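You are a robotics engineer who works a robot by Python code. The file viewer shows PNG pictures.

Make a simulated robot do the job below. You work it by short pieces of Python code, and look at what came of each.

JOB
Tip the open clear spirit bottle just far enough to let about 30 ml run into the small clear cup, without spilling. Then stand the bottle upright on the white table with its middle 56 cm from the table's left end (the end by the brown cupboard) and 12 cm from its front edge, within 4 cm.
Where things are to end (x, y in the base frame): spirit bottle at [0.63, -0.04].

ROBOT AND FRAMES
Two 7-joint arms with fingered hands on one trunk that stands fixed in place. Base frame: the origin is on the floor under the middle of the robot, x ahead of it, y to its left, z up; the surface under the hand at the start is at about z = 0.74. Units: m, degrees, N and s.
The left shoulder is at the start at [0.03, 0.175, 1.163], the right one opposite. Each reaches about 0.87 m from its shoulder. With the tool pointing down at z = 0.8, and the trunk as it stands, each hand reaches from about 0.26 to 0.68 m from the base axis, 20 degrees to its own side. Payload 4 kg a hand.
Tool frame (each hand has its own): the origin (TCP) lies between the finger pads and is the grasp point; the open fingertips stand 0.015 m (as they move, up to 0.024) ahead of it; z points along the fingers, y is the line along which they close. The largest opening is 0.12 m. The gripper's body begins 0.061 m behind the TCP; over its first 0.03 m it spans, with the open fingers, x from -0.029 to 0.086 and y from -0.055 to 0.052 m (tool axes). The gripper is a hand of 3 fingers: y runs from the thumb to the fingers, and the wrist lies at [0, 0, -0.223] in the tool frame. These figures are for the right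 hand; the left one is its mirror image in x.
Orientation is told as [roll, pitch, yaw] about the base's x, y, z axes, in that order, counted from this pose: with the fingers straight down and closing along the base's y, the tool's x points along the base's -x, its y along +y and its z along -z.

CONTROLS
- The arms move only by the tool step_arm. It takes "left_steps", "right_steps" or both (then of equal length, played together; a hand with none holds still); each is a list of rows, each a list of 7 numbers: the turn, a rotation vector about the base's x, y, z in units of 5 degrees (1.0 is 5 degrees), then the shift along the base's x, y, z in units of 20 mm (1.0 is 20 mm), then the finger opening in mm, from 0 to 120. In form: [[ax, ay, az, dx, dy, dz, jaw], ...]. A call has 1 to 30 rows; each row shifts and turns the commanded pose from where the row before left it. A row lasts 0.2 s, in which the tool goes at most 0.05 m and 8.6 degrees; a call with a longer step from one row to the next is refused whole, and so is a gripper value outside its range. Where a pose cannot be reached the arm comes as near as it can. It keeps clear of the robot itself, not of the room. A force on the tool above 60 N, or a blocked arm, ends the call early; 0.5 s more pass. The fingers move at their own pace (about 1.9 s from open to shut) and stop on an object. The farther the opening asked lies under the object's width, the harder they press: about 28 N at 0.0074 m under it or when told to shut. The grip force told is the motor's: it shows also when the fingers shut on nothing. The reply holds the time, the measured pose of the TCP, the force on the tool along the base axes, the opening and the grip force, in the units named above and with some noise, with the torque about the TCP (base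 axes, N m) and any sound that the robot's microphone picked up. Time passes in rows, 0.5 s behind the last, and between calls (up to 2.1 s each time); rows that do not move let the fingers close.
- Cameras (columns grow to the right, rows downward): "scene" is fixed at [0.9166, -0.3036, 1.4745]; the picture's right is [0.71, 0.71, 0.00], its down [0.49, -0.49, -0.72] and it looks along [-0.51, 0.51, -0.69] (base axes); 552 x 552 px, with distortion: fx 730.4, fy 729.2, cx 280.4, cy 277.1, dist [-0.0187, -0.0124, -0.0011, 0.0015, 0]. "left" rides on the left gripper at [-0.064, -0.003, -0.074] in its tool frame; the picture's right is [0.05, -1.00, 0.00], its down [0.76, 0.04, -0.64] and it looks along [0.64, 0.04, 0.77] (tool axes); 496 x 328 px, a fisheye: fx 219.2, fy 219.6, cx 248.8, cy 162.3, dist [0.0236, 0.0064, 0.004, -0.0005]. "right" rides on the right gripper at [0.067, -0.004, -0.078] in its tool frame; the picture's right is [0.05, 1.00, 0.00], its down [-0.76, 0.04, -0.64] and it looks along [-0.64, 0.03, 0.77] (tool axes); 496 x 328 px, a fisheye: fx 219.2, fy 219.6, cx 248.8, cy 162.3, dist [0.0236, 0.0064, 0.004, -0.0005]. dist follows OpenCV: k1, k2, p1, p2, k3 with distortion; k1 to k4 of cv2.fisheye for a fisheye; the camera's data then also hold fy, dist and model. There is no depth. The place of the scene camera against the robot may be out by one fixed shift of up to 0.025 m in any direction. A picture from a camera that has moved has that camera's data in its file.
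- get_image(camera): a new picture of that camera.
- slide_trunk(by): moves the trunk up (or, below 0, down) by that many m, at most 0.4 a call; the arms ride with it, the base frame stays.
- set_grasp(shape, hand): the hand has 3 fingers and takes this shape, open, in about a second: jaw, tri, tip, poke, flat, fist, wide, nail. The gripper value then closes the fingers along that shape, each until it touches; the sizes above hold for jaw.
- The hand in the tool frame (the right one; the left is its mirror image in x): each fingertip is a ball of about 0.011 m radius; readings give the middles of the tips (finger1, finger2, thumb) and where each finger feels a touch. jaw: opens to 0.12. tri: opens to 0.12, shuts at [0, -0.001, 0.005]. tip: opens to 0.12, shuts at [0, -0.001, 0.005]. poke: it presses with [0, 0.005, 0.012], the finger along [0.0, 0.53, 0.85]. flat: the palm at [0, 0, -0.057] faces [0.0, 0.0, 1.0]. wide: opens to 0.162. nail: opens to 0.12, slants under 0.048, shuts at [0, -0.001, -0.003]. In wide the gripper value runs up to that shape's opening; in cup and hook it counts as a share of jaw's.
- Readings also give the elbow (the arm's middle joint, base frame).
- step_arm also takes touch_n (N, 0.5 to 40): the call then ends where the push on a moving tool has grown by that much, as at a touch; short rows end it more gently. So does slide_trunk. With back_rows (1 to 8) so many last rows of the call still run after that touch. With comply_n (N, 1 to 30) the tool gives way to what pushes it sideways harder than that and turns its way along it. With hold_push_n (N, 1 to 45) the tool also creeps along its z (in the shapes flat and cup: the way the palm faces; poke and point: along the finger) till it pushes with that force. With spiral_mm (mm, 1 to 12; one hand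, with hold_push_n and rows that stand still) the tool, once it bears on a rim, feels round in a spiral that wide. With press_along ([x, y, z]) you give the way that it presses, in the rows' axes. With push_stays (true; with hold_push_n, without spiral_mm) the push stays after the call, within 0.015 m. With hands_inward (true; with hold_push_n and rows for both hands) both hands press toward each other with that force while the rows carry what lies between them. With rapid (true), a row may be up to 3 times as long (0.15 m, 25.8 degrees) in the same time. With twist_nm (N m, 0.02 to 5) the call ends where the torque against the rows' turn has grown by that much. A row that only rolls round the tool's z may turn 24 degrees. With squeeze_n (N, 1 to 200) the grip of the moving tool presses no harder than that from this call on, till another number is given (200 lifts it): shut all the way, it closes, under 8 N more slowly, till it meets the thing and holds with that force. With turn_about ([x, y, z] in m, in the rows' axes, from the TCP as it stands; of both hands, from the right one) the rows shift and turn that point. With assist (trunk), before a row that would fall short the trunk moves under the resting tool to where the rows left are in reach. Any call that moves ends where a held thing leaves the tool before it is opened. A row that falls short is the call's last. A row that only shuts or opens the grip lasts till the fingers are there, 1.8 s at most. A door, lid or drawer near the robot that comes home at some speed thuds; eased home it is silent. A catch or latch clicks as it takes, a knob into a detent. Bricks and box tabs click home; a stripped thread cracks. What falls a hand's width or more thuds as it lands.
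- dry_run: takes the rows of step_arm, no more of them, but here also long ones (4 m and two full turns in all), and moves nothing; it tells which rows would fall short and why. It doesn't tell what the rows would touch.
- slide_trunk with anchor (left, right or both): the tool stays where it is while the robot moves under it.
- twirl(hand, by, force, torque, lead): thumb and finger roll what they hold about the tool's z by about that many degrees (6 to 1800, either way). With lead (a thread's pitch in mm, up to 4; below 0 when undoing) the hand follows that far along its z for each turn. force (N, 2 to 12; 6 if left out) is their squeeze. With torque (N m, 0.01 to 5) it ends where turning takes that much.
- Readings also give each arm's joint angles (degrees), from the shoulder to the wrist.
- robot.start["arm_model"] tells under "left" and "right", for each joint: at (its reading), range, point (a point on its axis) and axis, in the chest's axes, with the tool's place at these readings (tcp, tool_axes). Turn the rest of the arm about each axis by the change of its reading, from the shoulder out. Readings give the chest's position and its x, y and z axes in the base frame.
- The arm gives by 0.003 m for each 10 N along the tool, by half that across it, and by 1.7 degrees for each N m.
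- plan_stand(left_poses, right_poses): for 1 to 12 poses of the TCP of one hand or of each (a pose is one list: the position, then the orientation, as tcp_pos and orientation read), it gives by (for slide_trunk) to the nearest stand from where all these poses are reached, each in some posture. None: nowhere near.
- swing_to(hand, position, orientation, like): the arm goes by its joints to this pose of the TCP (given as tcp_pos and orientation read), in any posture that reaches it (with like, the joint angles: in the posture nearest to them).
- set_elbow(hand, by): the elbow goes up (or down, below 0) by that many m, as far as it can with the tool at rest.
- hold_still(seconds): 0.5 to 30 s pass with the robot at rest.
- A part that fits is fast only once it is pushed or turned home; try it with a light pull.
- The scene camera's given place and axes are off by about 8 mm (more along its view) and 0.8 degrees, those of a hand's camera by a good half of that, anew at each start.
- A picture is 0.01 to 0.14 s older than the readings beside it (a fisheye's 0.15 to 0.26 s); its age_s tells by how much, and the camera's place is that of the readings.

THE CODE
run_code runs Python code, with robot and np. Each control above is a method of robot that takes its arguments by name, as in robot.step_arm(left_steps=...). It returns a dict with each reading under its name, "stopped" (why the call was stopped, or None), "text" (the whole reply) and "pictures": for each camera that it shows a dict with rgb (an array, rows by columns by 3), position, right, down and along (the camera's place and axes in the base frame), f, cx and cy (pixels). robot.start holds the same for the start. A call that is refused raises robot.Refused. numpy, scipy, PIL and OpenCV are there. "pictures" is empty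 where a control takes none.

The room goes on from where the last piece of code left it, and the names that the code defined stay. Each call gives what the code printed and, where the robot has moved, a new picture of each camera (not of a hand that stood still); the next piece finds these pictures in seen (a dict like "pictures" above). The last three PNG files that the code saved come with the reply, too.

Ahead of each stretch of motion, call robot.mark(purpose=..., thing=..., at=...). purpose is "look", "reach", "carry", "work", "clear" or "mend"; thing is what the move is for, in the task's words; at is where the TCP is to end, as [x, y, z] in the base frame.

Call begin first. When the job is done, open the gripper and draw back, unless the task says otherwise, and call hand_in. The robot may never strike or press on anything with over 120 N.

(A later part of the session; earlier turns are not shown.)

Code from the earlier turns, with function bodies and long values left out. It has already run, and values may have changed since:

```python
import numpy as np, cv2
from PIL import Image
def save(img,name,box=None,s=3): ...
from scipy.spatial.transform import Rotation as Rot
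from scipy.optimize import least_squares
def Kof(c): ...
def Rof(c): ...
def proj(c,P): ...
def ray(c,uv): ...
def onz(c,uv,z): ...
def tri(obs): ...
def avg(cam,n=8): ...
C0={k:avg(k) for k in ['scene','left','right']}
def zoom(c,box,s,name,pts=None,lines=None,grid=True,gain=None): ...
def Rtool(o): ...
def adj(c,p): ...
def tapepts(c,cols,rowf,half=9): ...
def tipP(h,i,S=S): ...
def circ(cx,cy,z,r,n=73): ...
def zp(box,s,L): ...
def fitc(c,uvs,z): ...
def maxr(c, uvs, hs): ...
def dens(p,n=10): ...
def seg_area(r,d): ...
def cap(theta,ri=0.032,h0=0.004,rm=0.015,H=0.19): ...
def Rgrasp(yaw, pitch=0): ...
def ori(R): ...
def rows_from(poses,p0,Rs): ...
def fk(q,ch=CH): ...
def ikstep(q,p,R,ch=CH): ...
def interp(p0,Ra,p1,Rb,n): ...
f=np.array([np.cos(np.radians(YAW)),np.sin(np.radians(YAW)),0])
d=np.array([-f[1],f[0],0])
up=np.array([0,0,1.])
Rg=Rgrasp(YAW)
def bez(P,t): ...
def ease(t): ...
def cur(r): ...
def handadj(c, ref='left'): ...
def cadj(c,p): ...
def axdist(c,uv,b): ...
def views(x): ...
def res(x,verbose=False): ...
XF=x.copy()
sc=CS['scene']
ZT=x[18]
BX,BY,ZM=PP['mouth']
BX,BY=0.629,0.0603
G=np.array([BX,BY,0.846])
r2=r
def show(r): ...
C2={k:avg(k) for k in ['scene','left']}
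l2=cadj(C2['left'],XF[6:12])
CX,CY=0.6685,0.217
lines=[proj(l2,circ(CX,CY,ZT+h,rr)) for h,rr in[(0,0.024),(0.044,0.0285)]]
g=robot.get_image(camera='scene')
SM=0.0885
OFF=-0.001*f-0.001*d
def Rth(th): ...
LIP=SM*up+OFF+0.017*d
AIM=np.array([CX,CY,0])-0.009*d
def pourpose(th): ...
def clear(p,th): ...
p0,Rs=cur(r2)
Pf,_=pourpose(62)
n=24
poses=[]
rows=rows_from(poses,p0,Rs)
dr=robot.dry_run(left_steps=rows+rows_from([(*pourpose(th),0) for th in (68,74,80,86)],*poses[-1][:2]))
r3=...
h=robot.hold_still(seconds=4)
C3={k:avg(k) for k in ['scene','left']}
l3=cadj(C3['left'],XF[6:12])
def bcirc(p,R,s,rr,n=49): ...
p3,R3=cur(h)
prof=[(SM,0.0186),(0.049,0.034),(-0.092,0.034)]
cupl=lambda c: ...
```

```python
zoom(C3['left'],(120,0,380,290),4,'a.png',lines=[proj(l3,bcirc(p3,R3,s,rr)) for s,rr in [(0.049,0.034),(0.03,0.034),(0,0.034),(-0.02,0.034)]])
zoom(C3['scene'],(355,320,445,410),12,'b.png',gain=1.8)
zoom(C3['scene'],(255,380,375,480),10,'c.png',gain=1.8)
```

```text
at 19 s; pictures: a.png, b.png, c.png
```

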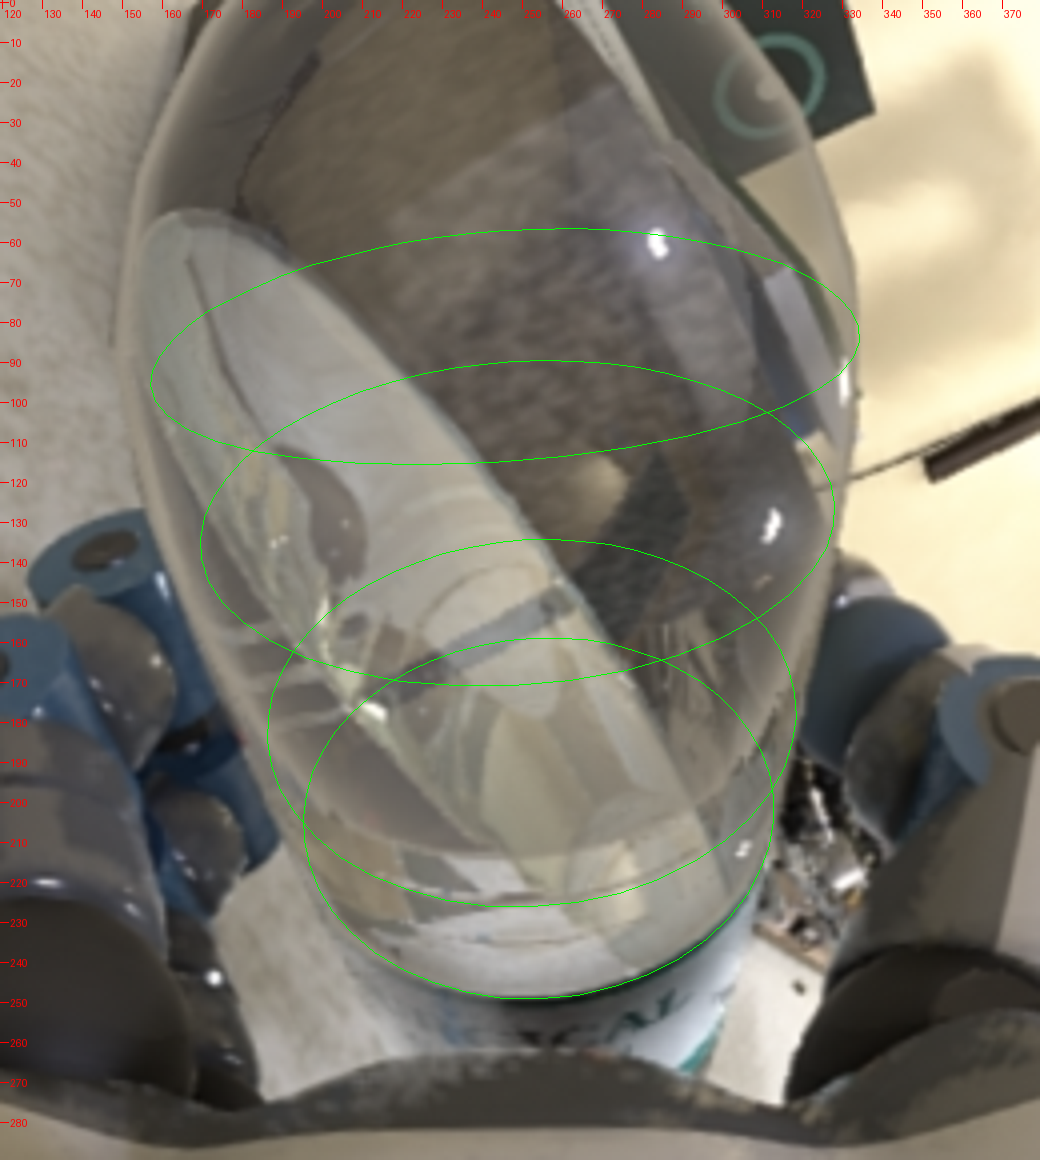

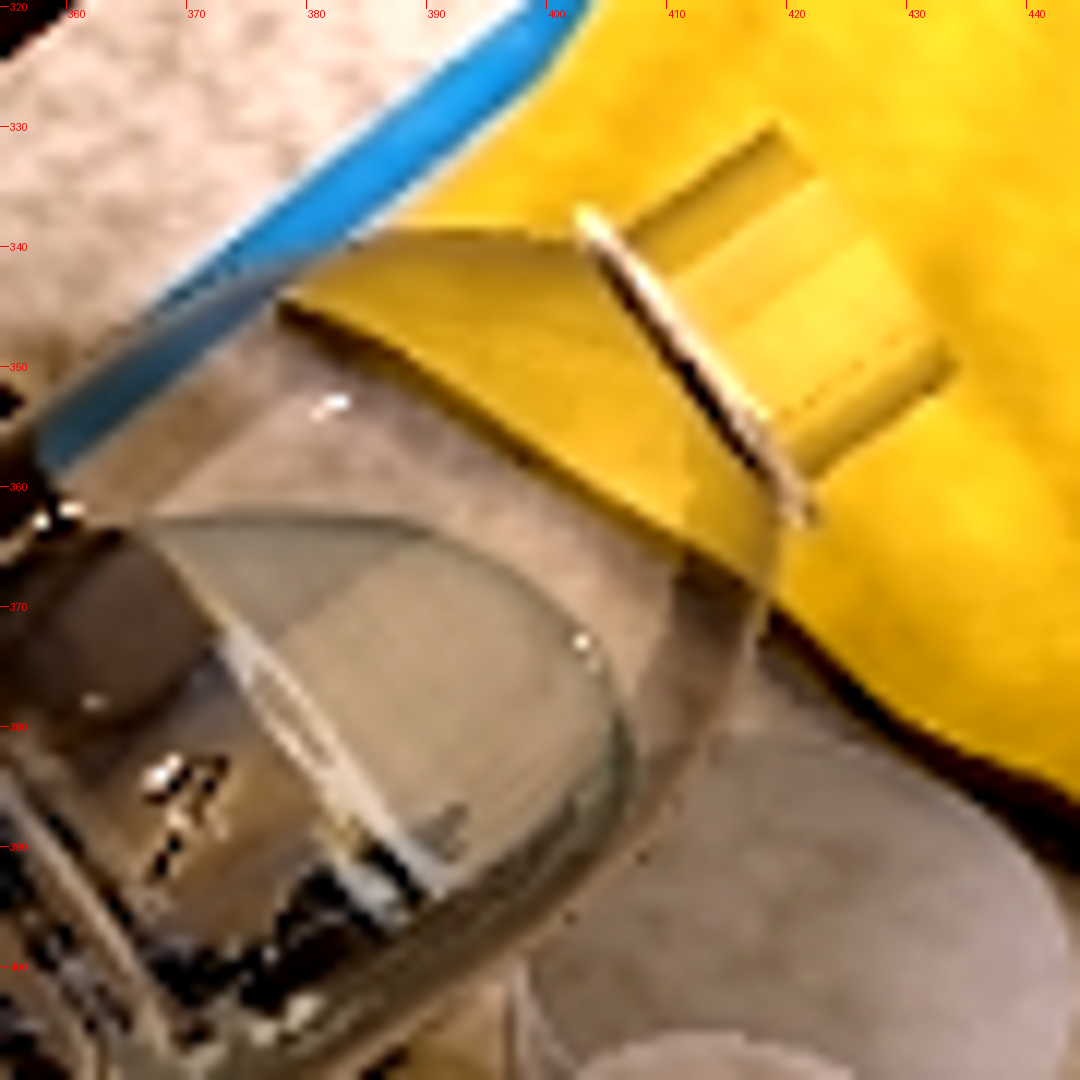

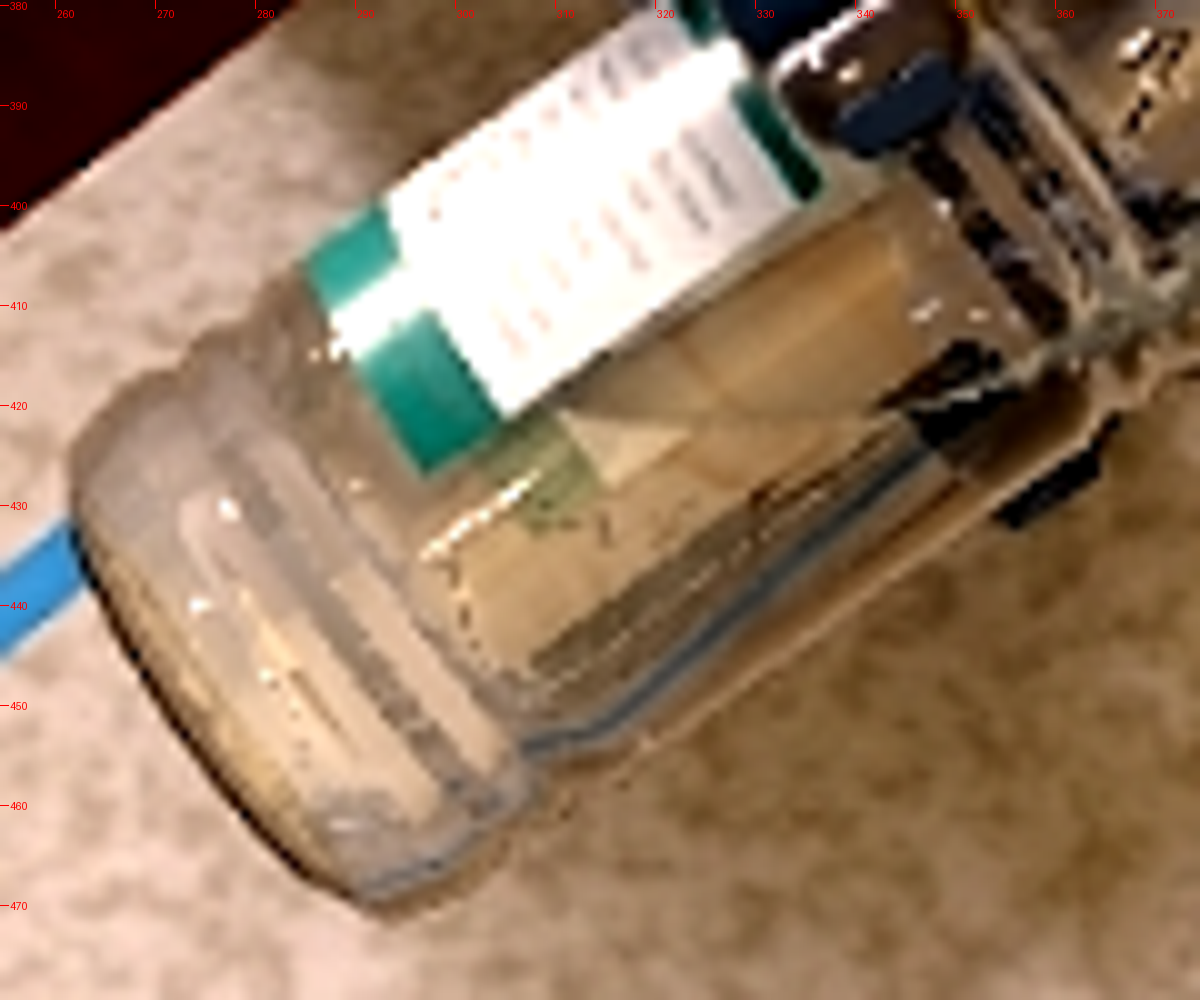

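```python
PROF=np.array([(0,0),(0,0.025),(0.003,0.030),(0.008,0.0325),(0.015,0.034),(0.145,0.034),(0.155,0.0335),(0.163,0.0315),(0.172,0.0275),(0.181,0.022),(0.189,0.0155),(0.1895,0.0147),(0.208,0.0147),(0.208,0)])
def sd2(h,r,prof):
    Q=np.c_[h,r]; best=np.full(len(Q),1e9)
    for a,b in zip(prof[:-1],prof[1:]):
        ab=b-a; t=np.clip((Q-a)@ab/(ab@ab),0,1); best=np.minimum(best,np.linalg.norm(Q-a-np.outer(t,ab),axis=1))
    inside=(h>0)&(h<prof[-1,0])&(r<np.interp(h,prof[1:-1,0],prof[1:-1,1]))
    return np.where(inside,-best,best)
def silres(c,uvs,base,ax,prof):
    out=[]
    for uv in uvs:
        v=ray(c,uv); t0=(base+0.1*ax-c['position'])@v; X=c['position']+np.outer(t0+np.linspace(-0.1,0.1,300),v)-base
        hh=X@ax; out.append(sd2(hh,np.linalg.norm(X-np.outer(hh,ax),axis=1),prof).min())
    return np.array(out)
def ringres(c,uvs,cen,ax,rr):
    e1=np.cross(ax,f);e1/=np.linalg.norm(e1);e2=np.cross(ax,e1);t=np.linspace(0,2*np.pi,361)
    U=proj(c,cen+rr*(np.outer(np.cos(t),e1)+np.outer(np.sin(t),e2)))
    a2=proj(c,cen+0.01*ax)[0]-proj(c,cen)[0]; a2/=np.linalg.norm(a2); w=U@np.array([-a2[1],a2[0]])
    return np.r_[U[w.argmin()]-uvs[0],U[w.argmax()]-uvs[1]]
def fitpose(p,R,silS,silL,flange,tip,lc,verbose=True):
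    M=R@Rg.T
    def parts(x):
        ax=M@Rot.from_rotvec(np.radians(x[3])*(-f)+np.radians(x[4])*d).as_matrix()@up
        cen=p+M@(x[0]*f+x[1]*d+x[2]*up); return cen-0.101*ax,ax
    def rs(x):
        base,ax=parts(x); r=[silres(sc,silS,base,ax,PROF)/0.001 if len(silS) else [],silres(lc,silL,base,ax,PROF)/0.0007,
          ringres(sc,flange,base+0.1897*ax,ax,0.0186)/0.7,ringres(sc,tip,base+x[5]*ax,ax,0.0147)/0.7]
        return np.concatenate(r)
    s=least_squares(rs,[0,0,0,0,0,0.208],x_scale=[.001,.001,.001,1,1,.001],diff_step=None,loss='soft_l1')
    base,ax=parts(s.x)
    if verbose: print(s.x.round(4),'res',s.fun.round(1))
    return base,ax,s.x
silS=np.r_[zp((355,320),12,[(440,228),(520,235),(350,245),(160,305),(780,560),(750,660),(700,790),(620,880),(500,965)]),zp((255,380),10,[(305,258),(385,197),(630,18),(70,470),(72,540),(140,670),(230,790),(310,880),(390,920),(460,890),(640,755),(830,625),(1000,505),(120,385)])]
silL=zp((120,0),4,[(118,320),(125,420),(150,520),(215,680),(290,850),(345,965),(858,330),(857,420),(840,540),(815,660),(135,190),(165,100),(200,30),(790,85),(835,200),(720,0)])
base,ax,xb=fitpose(p3,R3,silS,silL,zp((355,320),12,[(582,208),(815,522)]),zp((355,320),12,[(775,122),(958,368)]),l3)
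def report(base,ax,H):
    th=np.degrees(np.arccos(ax[2])); hd=np.array([ax[0],ax[1],0]);hd/=np.linalg.norm(hd)
    dn=hd*ax[2]-up*np.hypot(*ax[:2]); lip=base+H*ax+0.0147*dn
    low=min((base+h*ax+rr*dn)[2] for h,rr in PROF)
    print('tilt',th.round(1),'heading',np.degrees(np.arctan2(ax[1],ax[0])).round(1),'lip',lip.round(4),'lip-cup f,d',((lip-[CX,CY,0])@f).round(4),((lip-[CX,CY,0])@d).round(4),'lowest over table',round(low-ZT,4)); return lip
lip=report(base,ax,xb[5])
# same fit for the upright grip, hand camera only
sil2=zp((80,0),4,[(305,280),(315,390),(345,510),(400,660),(470,850),(1008,260),(1003,380),(985,520),(950,680),(320,160),(350,60),(960,110),(910,10)])
print(silres(l2,sil2,np.array([0.6285,0.060,ZT]),up,PROF).round(4))
```

```text
[-4.0000e-03 -7.0000e-04 -4.1000e-03  1.1835e+00 -2.2478e+00  2.0950e-01] res [ 0.7 -0.  -0.1  0.3  0.4  0.5  1.6  0.7 -0.1 -0.5 -0.2 -0.1  1.2  2.
  1.7  1.2  1.6  2.1  0.6 -0.9 -0.3 -0.1  0.9 -0.  -0.2  0.3  0.1  0.2
  0.4 -0.1  0.3  0.2 -0.3  0.6  0.6  0.4  1.6  0.7  0.2 -1.  -0.1  0.1
  0.9 -0.6 -0.6  0.5  0.4]
tilt 62.9 heading 70.6 lip [0.6607 0.2243 0.8717] lip-cup f,d -0.0099 0.0039 lowest over table 0.0211
[-0.0002 -0.0004 -0.0004 -0.0012 -0.0016  0.0008  0.0002  0.0003 -0.0005
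  0.0005  0.0011  0.0006  0.0012]
at 19 s; pictures: none, as the robot has not moved
```

```python
prevL=seen['left'] if 'left' in seen else None
h2=robot.hold_still(seconds=4); show(h2)
C4={k:avg(k) for k in ['scene','left']}
def side(imgs,box,s,name):
    a=[np.array(Image.fromarray(i).crop(box).resize(((box[2]-box[0])*s,(box[3]-box[1])*s),Image.BICUBIC)) for i in imgs]
    Image.fromarray(np.hstack(a)).save(name)
def diff(a,b,g=4): return np.clip(128+g*(a.astype(float)-b),0,255).astype(np.uint8)
side([C4['scene']['rgb'],diff(C4['scene']['rgb'],C3['scene']['rgb'])],(250,290,460,490),4,'a.png')
side([C4['left']['rgb'],diff(C4['left']['rgb'],C3['left']['rgb'])],(0,0,420,300),2,'b.png')
print(r3['pictures'].keys())
if 'left' in r3['pictures']: side([r3['pictures']['left']['rgb'],diff(C3['left']['rgb'],r3['pictures']['left']['rgb'],2)],(0,0,420,300),2,'c.png')
```

```text
clock: 22.6
left_tcp_pos: [0.6316, 0.129, 0.8366]
left_orientation: [-90.0, -28.3, 68.1]
left_wrist_force: [0.2, -0.1, -3.5]
left_mean force: [-0.26, -0.11, -3.32]
left_moment: [0.08, -0.06, -0.01]
left_grip_width: 0.059
left_gripper_force: 16.4
left_shape: jaw
left_fingertips: [[-0.0152, 0.0402, 0.0043], [0.0156, 0.04, 0.0041], [0.0006, -0.0421, 0.0035]]
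left_touch: [[-0.0151, 0.0317, 0.0025], [0.0147, 0.0319, 0.0023], [-0.0001, -0.0332, 0.0013]]
left_joint angles: [27.0, 83.8, 8.2, 87.0, -47.9, -70.3, 134.3]
left_elbow: [0.3328, 0.3159, 1.1123]
chest position: [0.0005, 0.0001, 1.1626]
dict_keys([])
at 23 s; pictures: scene, a.png, b.png
```

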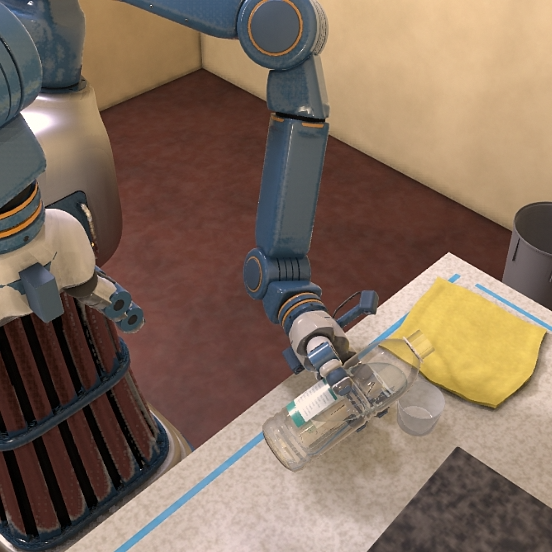

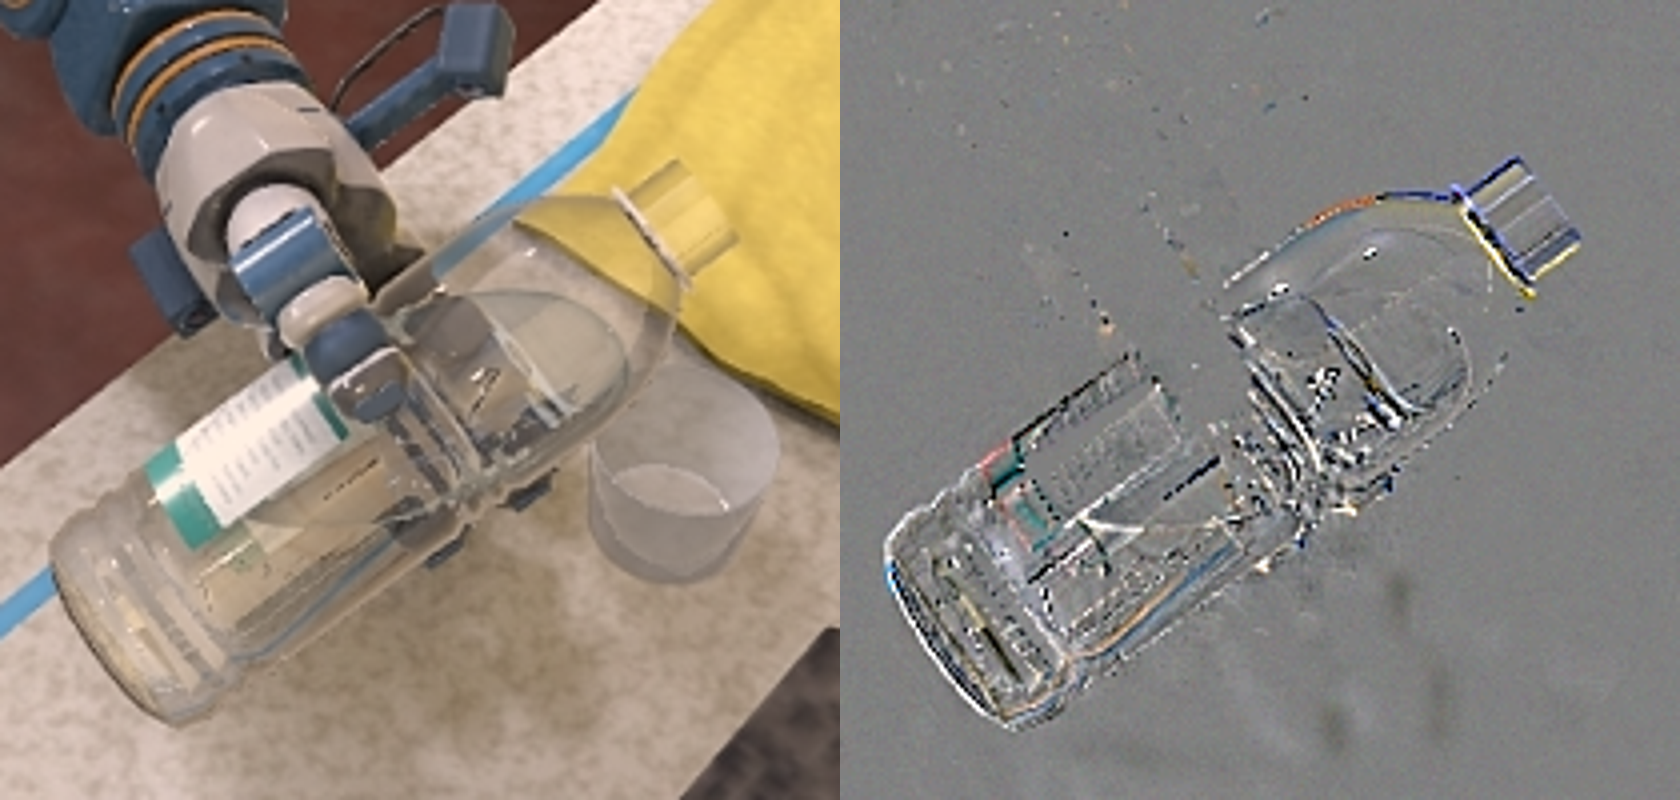

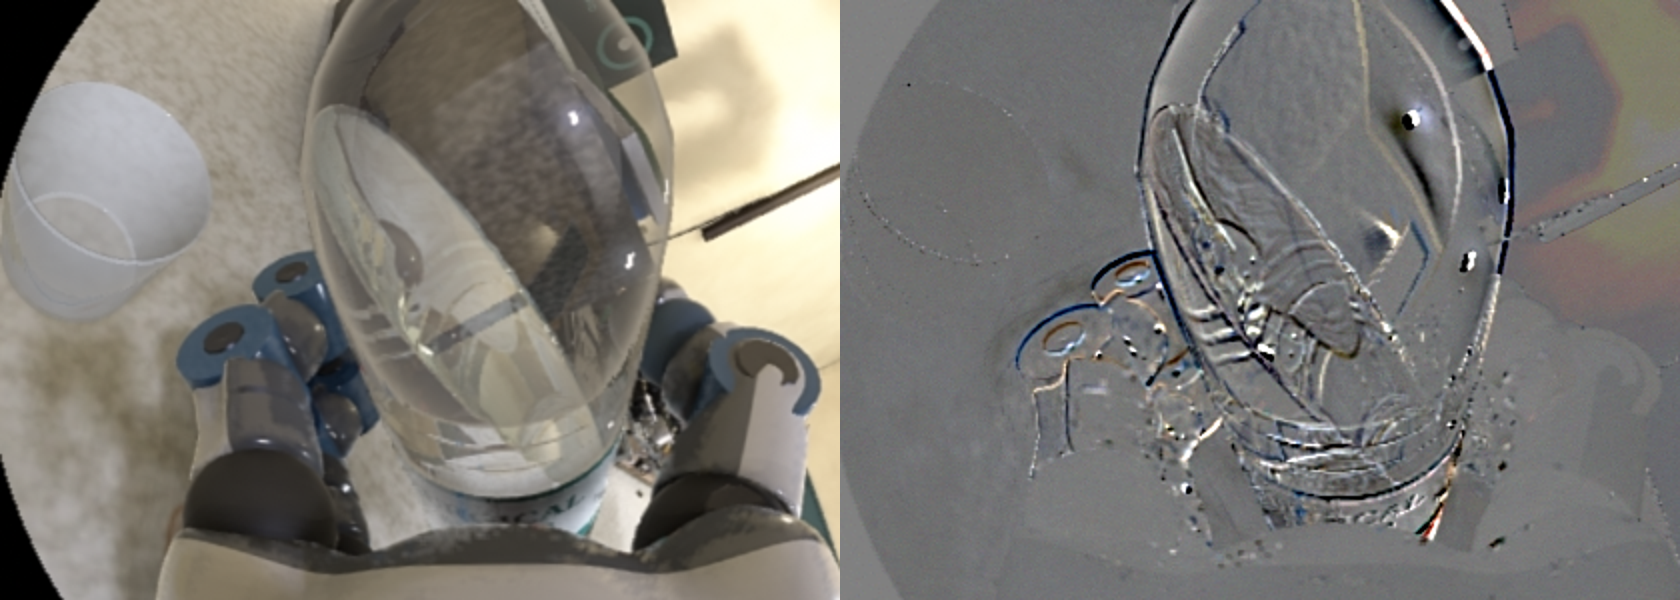

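```python
def track(img,ref,box,m=8):
    a=ref[box[1]:box[3],box[0]:box[2]].astype(np.float32); b=img[box[1]-m:box[3]+m,box[0]-m:box[2]+m].astype(np.float32)
    s=4; A=cv2.resize(a,None,fx=s,fy=s,interpolation=cv2.INTER_CUBIC); Bm=cv2.resize(b,None,fx=s,fy=s,interpolation=cv2.INTER_CUBIC)
    R_=cv2.matchTemplate(Bm,A,cv2.TM_CCOEFF_NORMED); _,v,_,loc=cv2.minMaxLoc(R_); return np.array(loc)/s-m
def trk(img): return track(img,C3['scene']['rgb'],(401,328,436,356)),track(img,C3['scene']['rgb'],(283,398,312,428))
print('C4',trk(C4['scene']['rgb']))
for i in range(4):
    hh=robot.hold_still(seconds=0.5); c=avg('scene',3); print(hh['clock'],trk(c['rgb']),hh['left_fingertips'][:2],hh['left_moment'],hh['left_mean force'])
```

```text
C4 (array([ 0.  , -0.75]), array([0.25, 0.25]))
23.1 (array([ 0.  , -0.75]), array([0.25, 0.25])) [[-0.0152, 0.0402, 0.0043], [0.0156, 0.04, 0.0041]] [0.11, -0.08, -0.04] [0.1, 0.09, -3.18]
23.6 (array([ 0.  , -0.75]), array([0.25, 0.25])) [[-0.0152, 0.0402, 0.0043], [0.0156, 0.04, 0.0041]] [0.11, -0.03, 0.02] [-0.28, -0.03, -3.66]
24.1 (array([ 0.  , -0.75]), array([0.25, 0.25])) [[-0.0152, 0.0402, 0.0043], [0.0156, 0.04, 0.0041]] [0.11, -0.05, 0.01] [-0.14, -0.56, -3.48]
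24.6 (array([ 0.  , -0.75]), array([0.25, 0.25])) [[-0.0152, 0.0402, 0.0043], [0.0145, 0.0387, 0.0046]] [0.11, -0.04, -0.04] [-0.36, -0.01, -3.47]
at 25 s; pictures: scene
```

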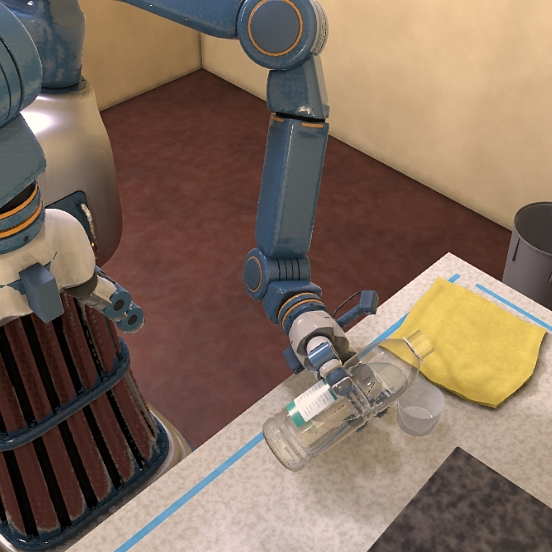

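```python
HB=0.2095
PI=PROF[1:-1].copy(); PI[:,1]-=0.0012; PI[-1,0]=HB
hh_=np.linspace(0.002,HB,800); rr_=np.interp(hh_,PI[:,0],PI[:,1]); dh=hh_[1]-hh_[0]
def vol(theta,zs): # zs: surface height over the base centre
    t=np.radians(theta); return seg_area(rr_,(zs-hh_*np.cos(t))/max(np.sin(t),1e-6)).sum()*dh*1e6
def capv(theta): t=np.radians(theta); return vol(theta,HB*np.cos(t)-PI[-1,1]*np.sin(t))
V0=vol(0.01,0.1125); print('V0',V0,'full',vol(0.01,1))
print([(t,round(capv(t))) for t in range(70,86)])
from scipy.optimize import brentq
def surf(base,ax,V):
    th=np.degrees(np.arccos(ax[2])); zs=brentq(lambda z:vol(th,z)-V,-0.05,0.25); t=np.radians(th)
    hd=np.array([ax[0],ax[1],0]);hd/=np.linalg.norm(hd); un=-hd*np.cos(t)+up*np.sin(t); e=np.cross(ax,un)
    dd=(zs-hh_*np.cos(t))/np.sin(t); k=np.abs(dd)<rr_; w=np.sqrt(rr_[k]**2-dd[k]**2); c=base+np.outer(hh_[k],ax)+np.outer(dd[k],un)
    return np.r_[c+np.outer(w,e),(c-np.outer(w,e))[::-1]],base[2]+zs
sf,zs=surf(base,ax,V0); print(zs)
zoom(C3['scene'],(250,290,460,490),6,'b.png',lines=[proj(sc,sf)])
zoom(C3['left'],(120,0,380,290),4,'a.png',lines=[proj(l3,sf)])
# cup from the hand camera
rimL=zp((0,20),8,[(360,168),(560,215),(720,335),(820,490),(847,620),(815,755),(700,860),(560,897),(380,862),(220,765),(110,640),(62,470)])
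inbL=zp((0,20),8,[(140,640),(250,615),(370,645),(470,720),(530,820),(540,900)])
botL=zp((0,20),8,[(8,900),(60,1010),(170,1095),(310,1128),(430,1105),(520,1030)])
for z in (0.785,0.787,0.789): print('rim',z,fitc(l3,rimL,z))
for z in (0.743,0.745,0.747): print('inb',z,fitc(l3,inbL,z),'bot',fitc(l3,botL,z))
```

```text
V0 369.08607445769053 full 594.9331413007599
[(70, 512), (71, 504), (72, 495), (73, 486), (74, 475), (75, 463), (76, 449), (77, 432), (78, 414), (79, 394), (80, 372), (81, 349), (82, 326), (83, 302), (84, 279), (85, 255)]
0.8408512332558995
rim 0.785 (array([0.6705, 0.2178, 0.0289]), np.float64(0.0004))
rim 0.787 (array([0.6684, 0.2178, 0.0283]), np.float64(0.0004))
rim 0.789 (array([0.6663, 0.2179, 0.0277]), np.float64(0.0004))
inb 0.743 (array([0.6689, 0.2179, 0.0223]), np.float64(0.0002)) bot (array([0.6698, 0.2183, 0.0243]), np.float64(0.0003))
inb 0.745 (array([0.6675, 0.2179, 0.022 ]), np.float64(0.0002)) bot (array([0.6684, 0.2184, 0.024 ]), np.float64(0.0003))
inb 0.747 (array([0.6661, 0.2179, 0.0216]), np.float64(0.0002)) bot (array([0.667 , 0.2184, 0.0236]), np.float64(0.0002))
at 25 s; pictures: b.png, a.png
```

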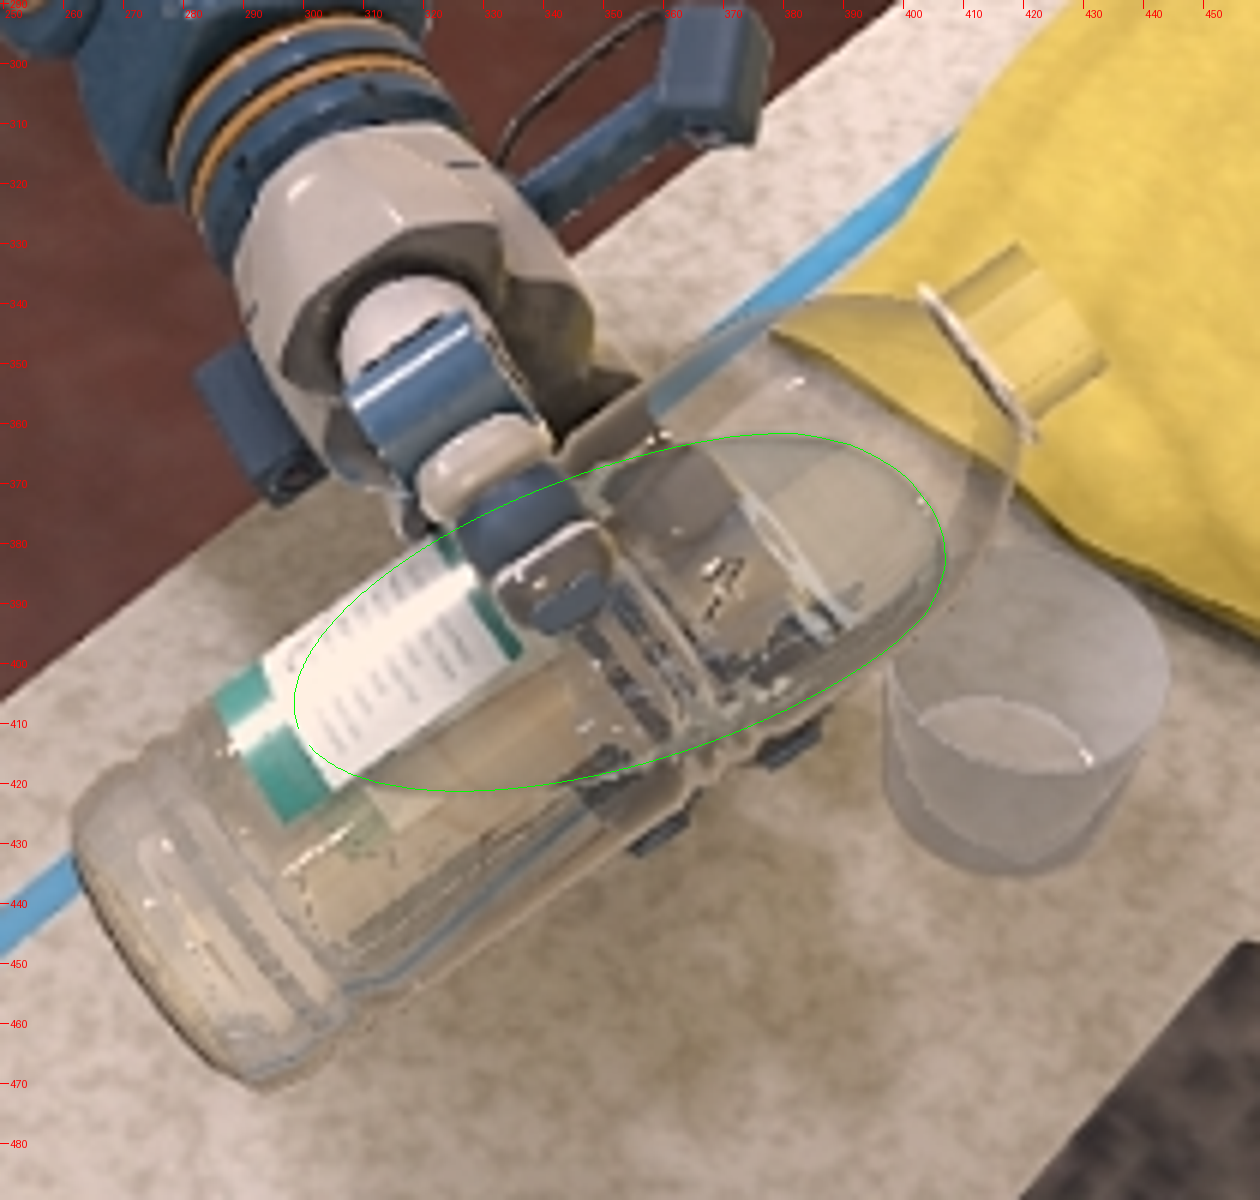

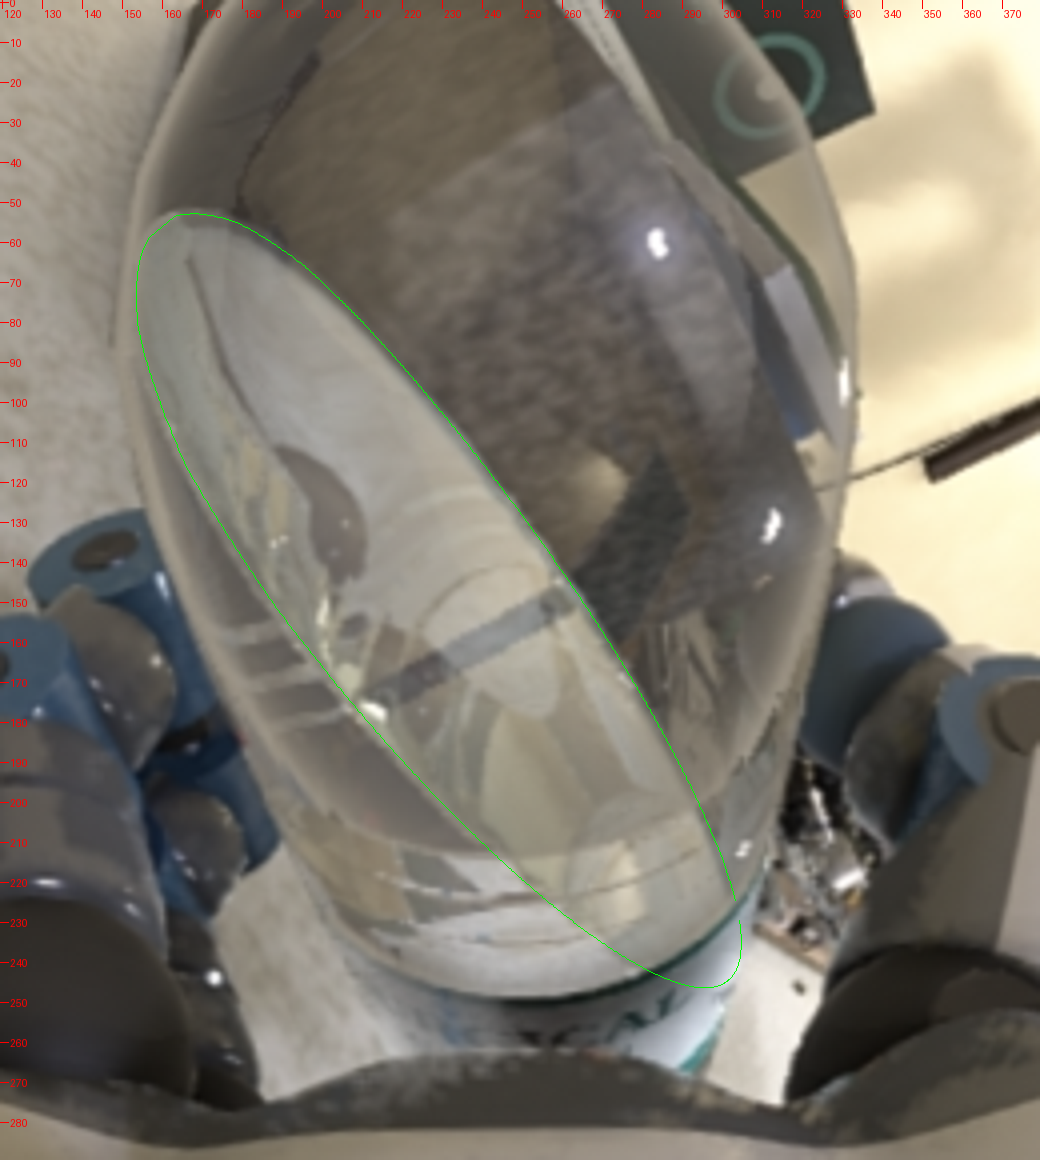

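```python
CX,CY=0.6684,0.2176
baseT=R3.T@(base-p3); axT=R3.T@ax
def bottle(p,R): return p+R@baseT,R@axT
def lipof(base,ax):
    hd=np.array([ax[0],ax[1],0]);hd/=np.linalg.norm(hd); return base+HB*ax+0.0147*(hd*ax[2]-up*np.hypot(*ax[:2]))
AIM=np.array([CX,CY,0])-0.008*d
p0,Rs=cur(hh); lip0=lipof(*bottle(p0,Rs)); n=14; poses=[]
for t in np.arange(1,n+1)/n:
    R=Rth(14.1*ease(t))@Rs; l=lip0+(AIM-lip0)*ease(min(1,t*1.4)); p=l-lipof(*bottle(np.zeros(3),R)); p[2]=p0[2]+(0.823-p0[2])*ease(t)
    poses.append((p,R,0))
for p,R,_ in poses[3::5]: print(p.round(4)); report(*bottle(p,R),HB)
robot.mark(purpose='work',thing='spirit bottle: pour into the small clear cup',at=[float(v) for v in poses[-1][0]])
r=robot.step_arm(left_steps=rows_from(poses,p0,Rs)); r5=r; show(r)
h5=robot.hold_still(seconds=2); print(h5['left_mean force'])
C5={k:avg(k) for k in ['scene','left']}
l5=cadj(C5['left'],XF[6:12]); p5,R5=cur(h5); b5,a5=bottle(p5,R5); report(b5,a5,HB)
def ring(base,ax,hc,rr):
    e1=np.cross(ax,f);e1/=np.linalg.norm(e1);e2=np.cross(ax,e1);t=np.linspace(0,2*np.pi,49); return base+hc*ax+rr*(np.outer(np.cos(t),e1)+np.outer(np.sin(t),e2))
sf,zs=surf(b5,a5,V0)
zoom(C5['scene'],(250,310,460,490),6,'b.png',lines=[proj(sc,sf),proj(sc,ring(b5,a5,HB,0.0147)),proj(sc,ring(b5,a5,0.003,0.03))])
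zoom(C5['left'],(0,0,380,290),4,'a.png',lines=[proj(l5,sf)]+cupl(l5))
zoom(C5['scene'],(365,340,455,440),11,'c.png',gain=1.8)
```

```text
[0.6326 0.1226 0.834 ]
tilt 65.7 heading 70.6 lip [0.6624 0.2193 0.8641] lip-cup f,d -0.0062 -0.0007 lowest over table 0.022
[0.6343 0.1111 0.827 ]
tilt 72.9 heading 70.4 lip [0.6653 0.2106 0.8443] lip-cup f,d -0.0003 -0.0077 lowest over table 0.025
[0.6341 0.1098 0.823 ]
tilt 77.0 heading 70.4 lip [0.6654 0.2102 0.8328] lip-cup f,d -0.0 -0.008 lowest over table 0.0271
clock: 27.9
left_tcp_pos: [0.6346, 0.11, 0.8228]
left_orientation: [-89.9, -14.0, 68.0]
left_wrist_force: [-0.6, 0.5, -2.3]
left_moment: [0.1, -0.02, -0.01]
left_grip_width: 0.059
left_gripper_force: 15.7
left_shape: jaw
left_fingertips: [[-0.0152, 0.0402, 0.0043], [0.0149, 0.0398, 0.0049], [0.0006, -0.0411, 0.003]]
left_touch: [[-0.0153, 0.032, 0.0027], [0.0151, 0.0319, 0.0022], [0.0001, -0.0319, 0.0015]]
left_joint angles: [28.3, 87.7, 12.2, 84.0, -49.0, -67.9, 145.5]
left_elbow: [0.3284, 0.3095, 1.0918]
left joints allow a turn about the tool's z of: [360.0, -50.0]
chest position: [0.0005, 0.0001, 1.1626]
[0.0, 0.04, -3.3]
tilt 77.2 heading 70.3 lip [0.666  0.2105 0.8322] lip-cup f,d 0.0004 -0.0074 lowest over table 0.0272
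at 30 s; pictures: scene, left, b.png, a.png, c.png
```

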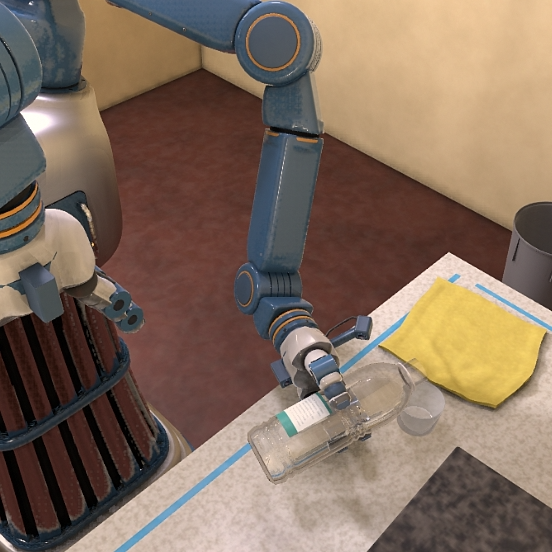

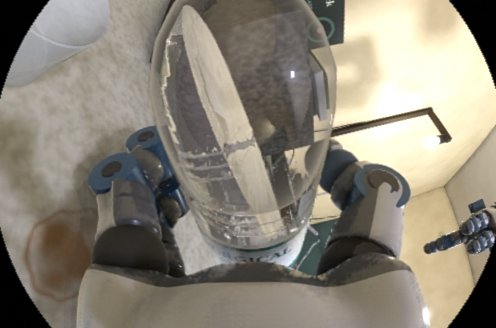

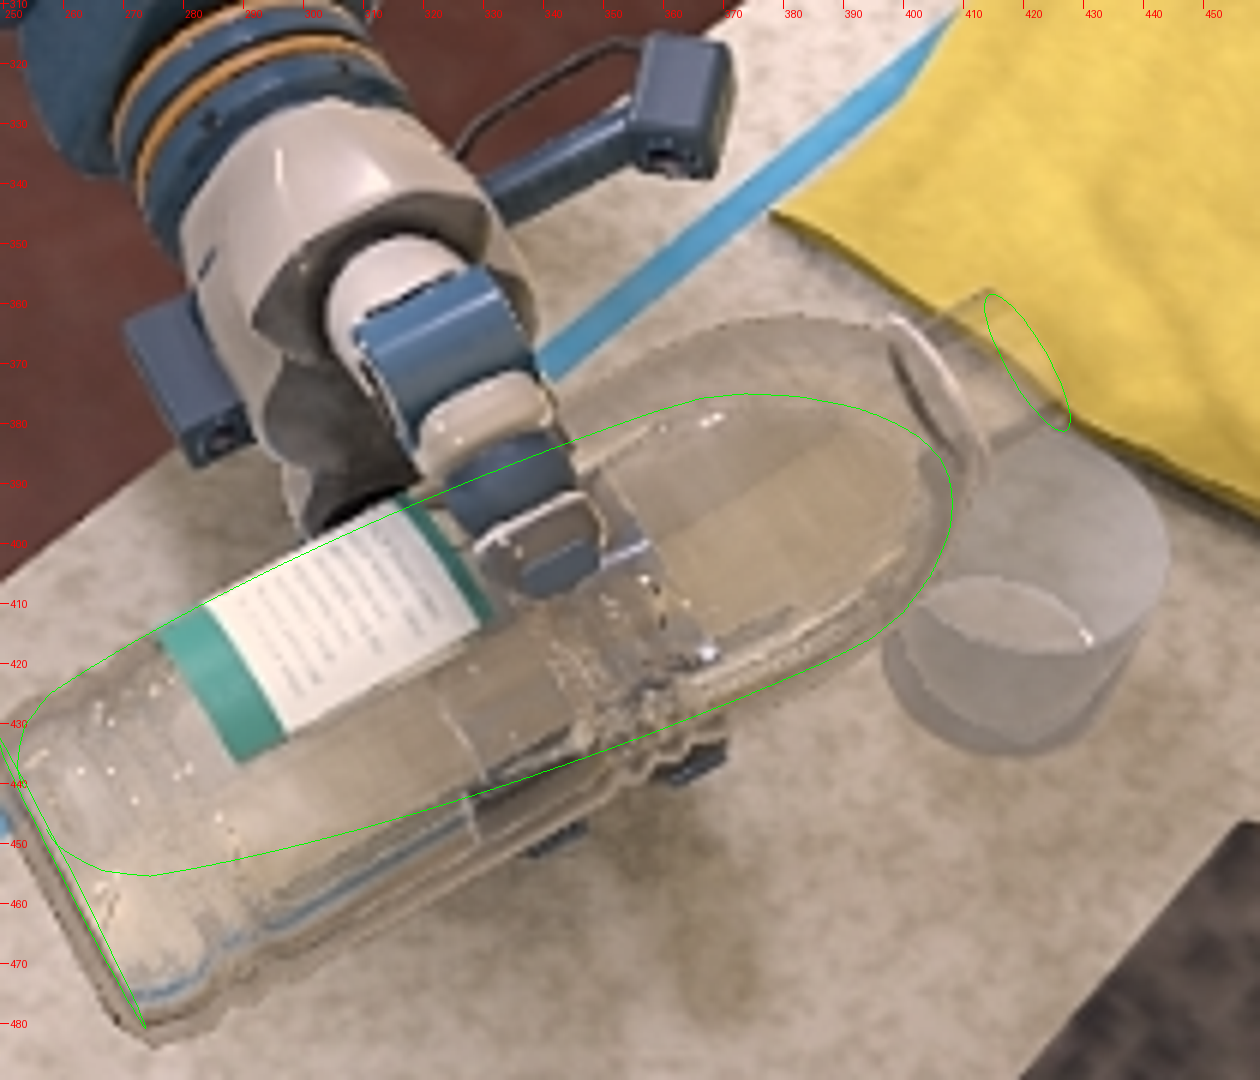

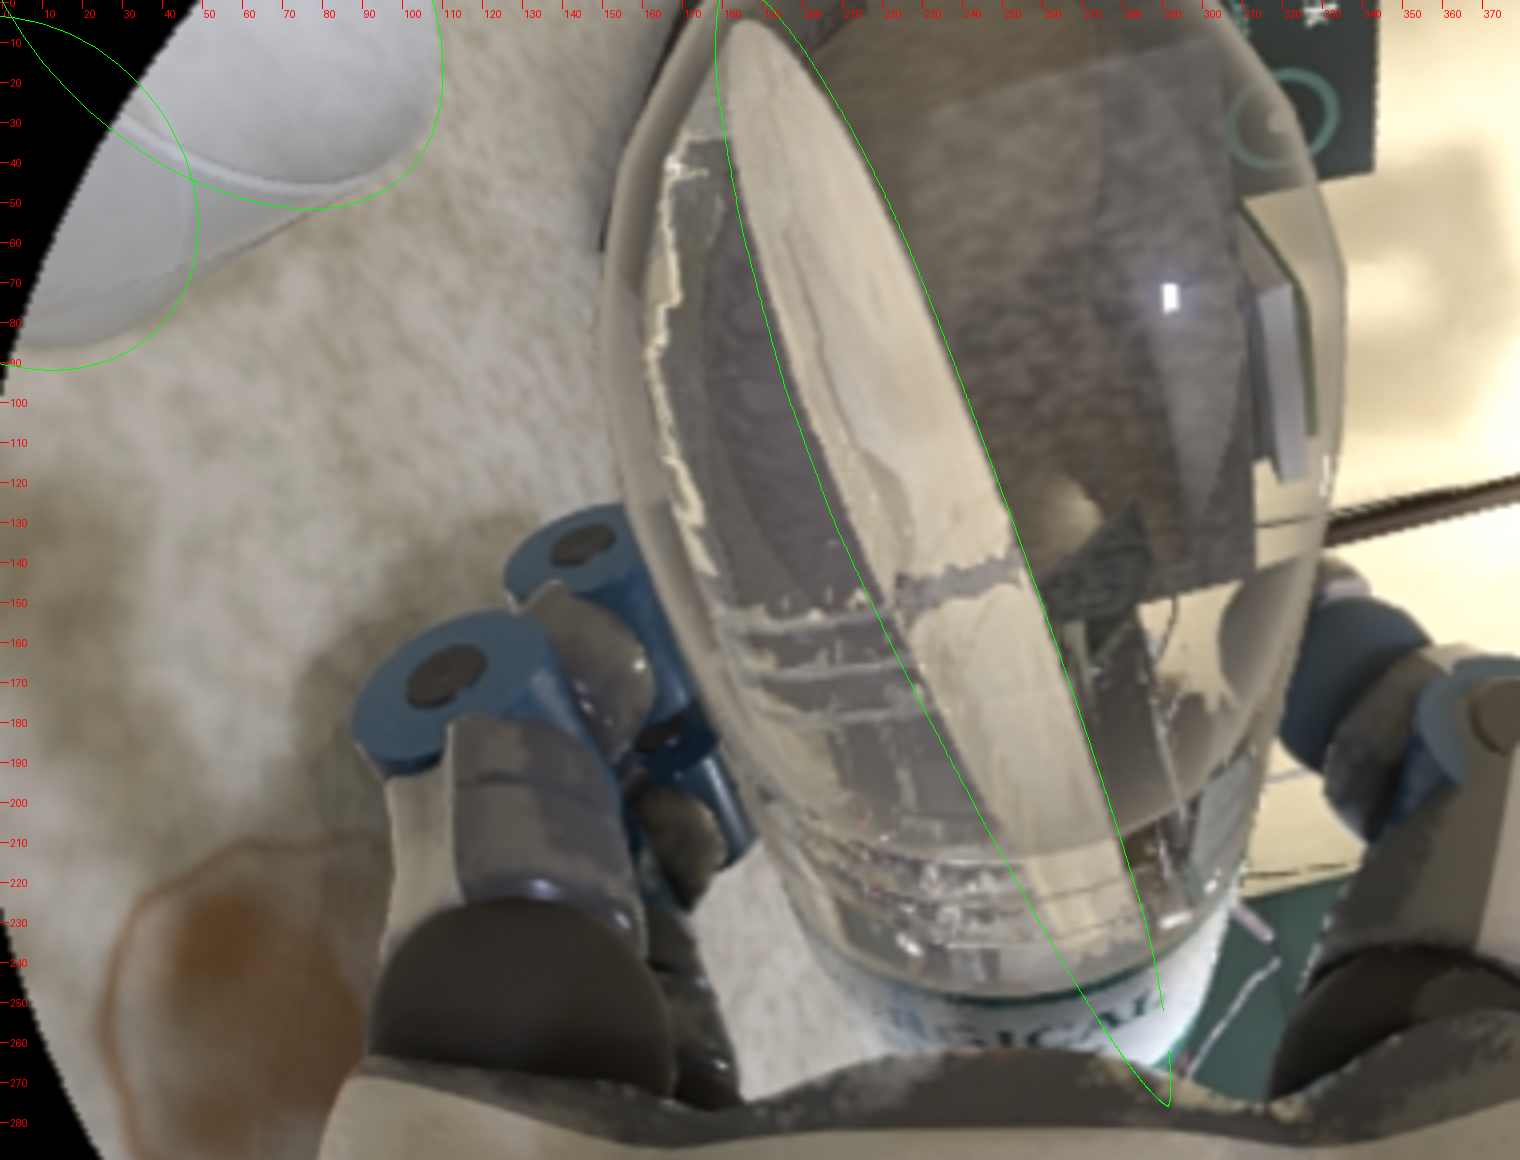

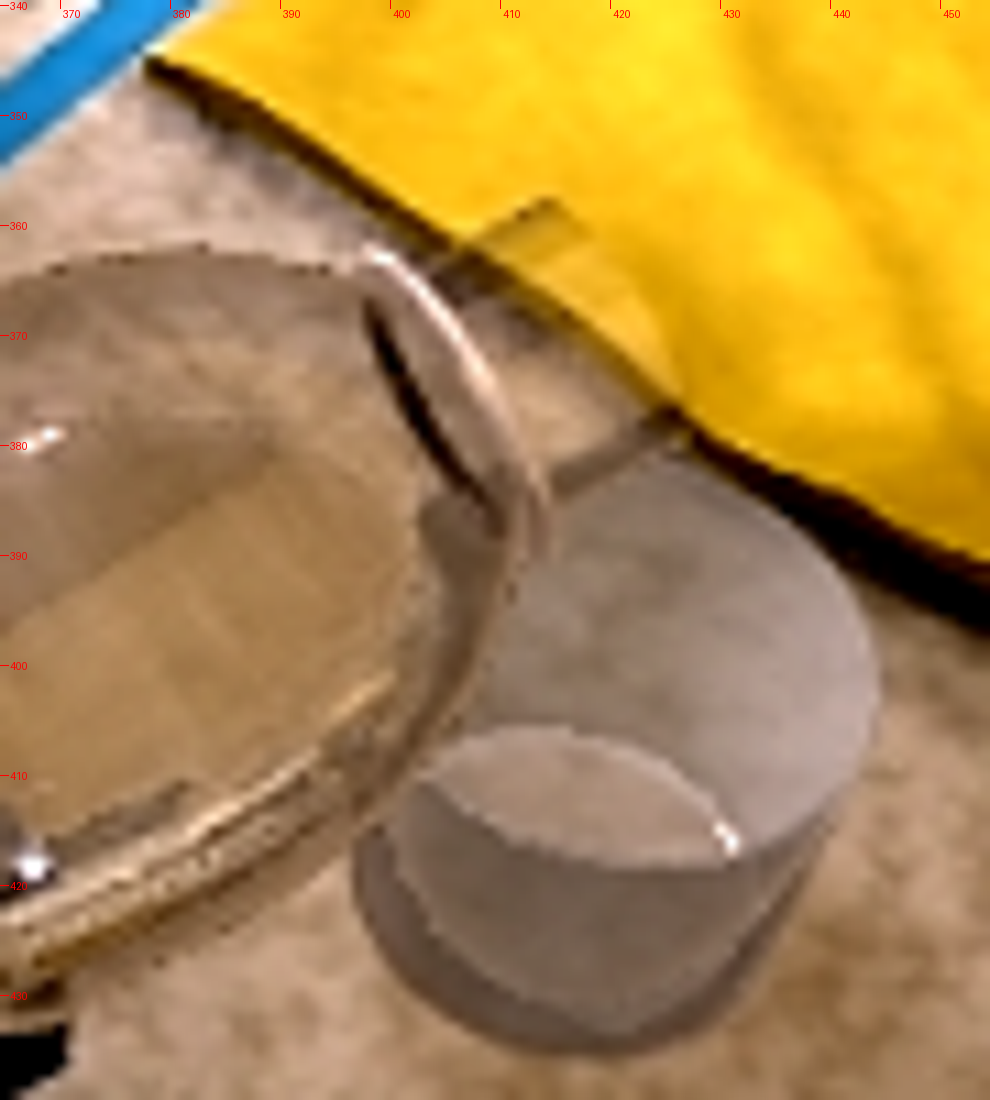

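```python
ZF=0.7447
def cupr(z): return 0.0224+(0.0273-0.0224)*(z-ZF)/(0.787-ZF)
def cupv(z): a,b=cupr(ZF),cupr(z); return np.pi*(z-ZF)*(a*a+a*b+b*b)/3*1e6
def cupz(v): return brentq(lambda z:cupv(z)-v,ZF,0.8)
print([(v,round(cupz(v)-ZF,4)) for v in (10,20,30,40)],cupv(0.787))
def tip(dth,n,hold=0,shift=(0,0,0)):
    w=np.diff(ease(np.arange(n+1)/n))
    rows=[[float(v) for v in np.r_[-f*dth*k/5,np.array(shift)*k/0.02,0]] for k in w]+[[0.]*7]*hold
    return robot.step_arm(left_steps=rows)
def look(r,tag=None,n=6):
    global CC
    CC={k:avg(k,n) for k in ['scene','left']}
    p,R=cur(r); b,a=bottle(p,R); report(b,a,HB); print(r['clock'],r.get('left_mean force'),r['stopped'],[l for l in r['text'].split('\n') if 'sound' in l or 'heard' in l])
    box=(385,350,455,440)
    g=lambda i:np.clip((i.astype(float)-150)*2.2+128,0,255).astype(np.uint8)
    side([g(CC['scene']['rgb']),diff(CC['scene']['rgb'],C0['scene']['rgb'],5)],box,10,'a.png')
    zoom(CC['left'],(0,0,280,130),5,'b.png',gain=1.6)
    return CC
r=tip(2.6,6,4); K1=look(r)
```

```text
[(10, 0.0061), (20, 0.0119), (30, 0.0174), (40, 0.0226)] 82.32806500037158
tilt 79.5 heading 70.3 lip [0.6673 0.2115 0.8273] lip-cup f,d 0.0012 -0.0061 lowest over table 0.0299
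32.0 [-0.14, 0.01, -3.13] None []
at 32 s; pictures: scene, a.png, b.png
```

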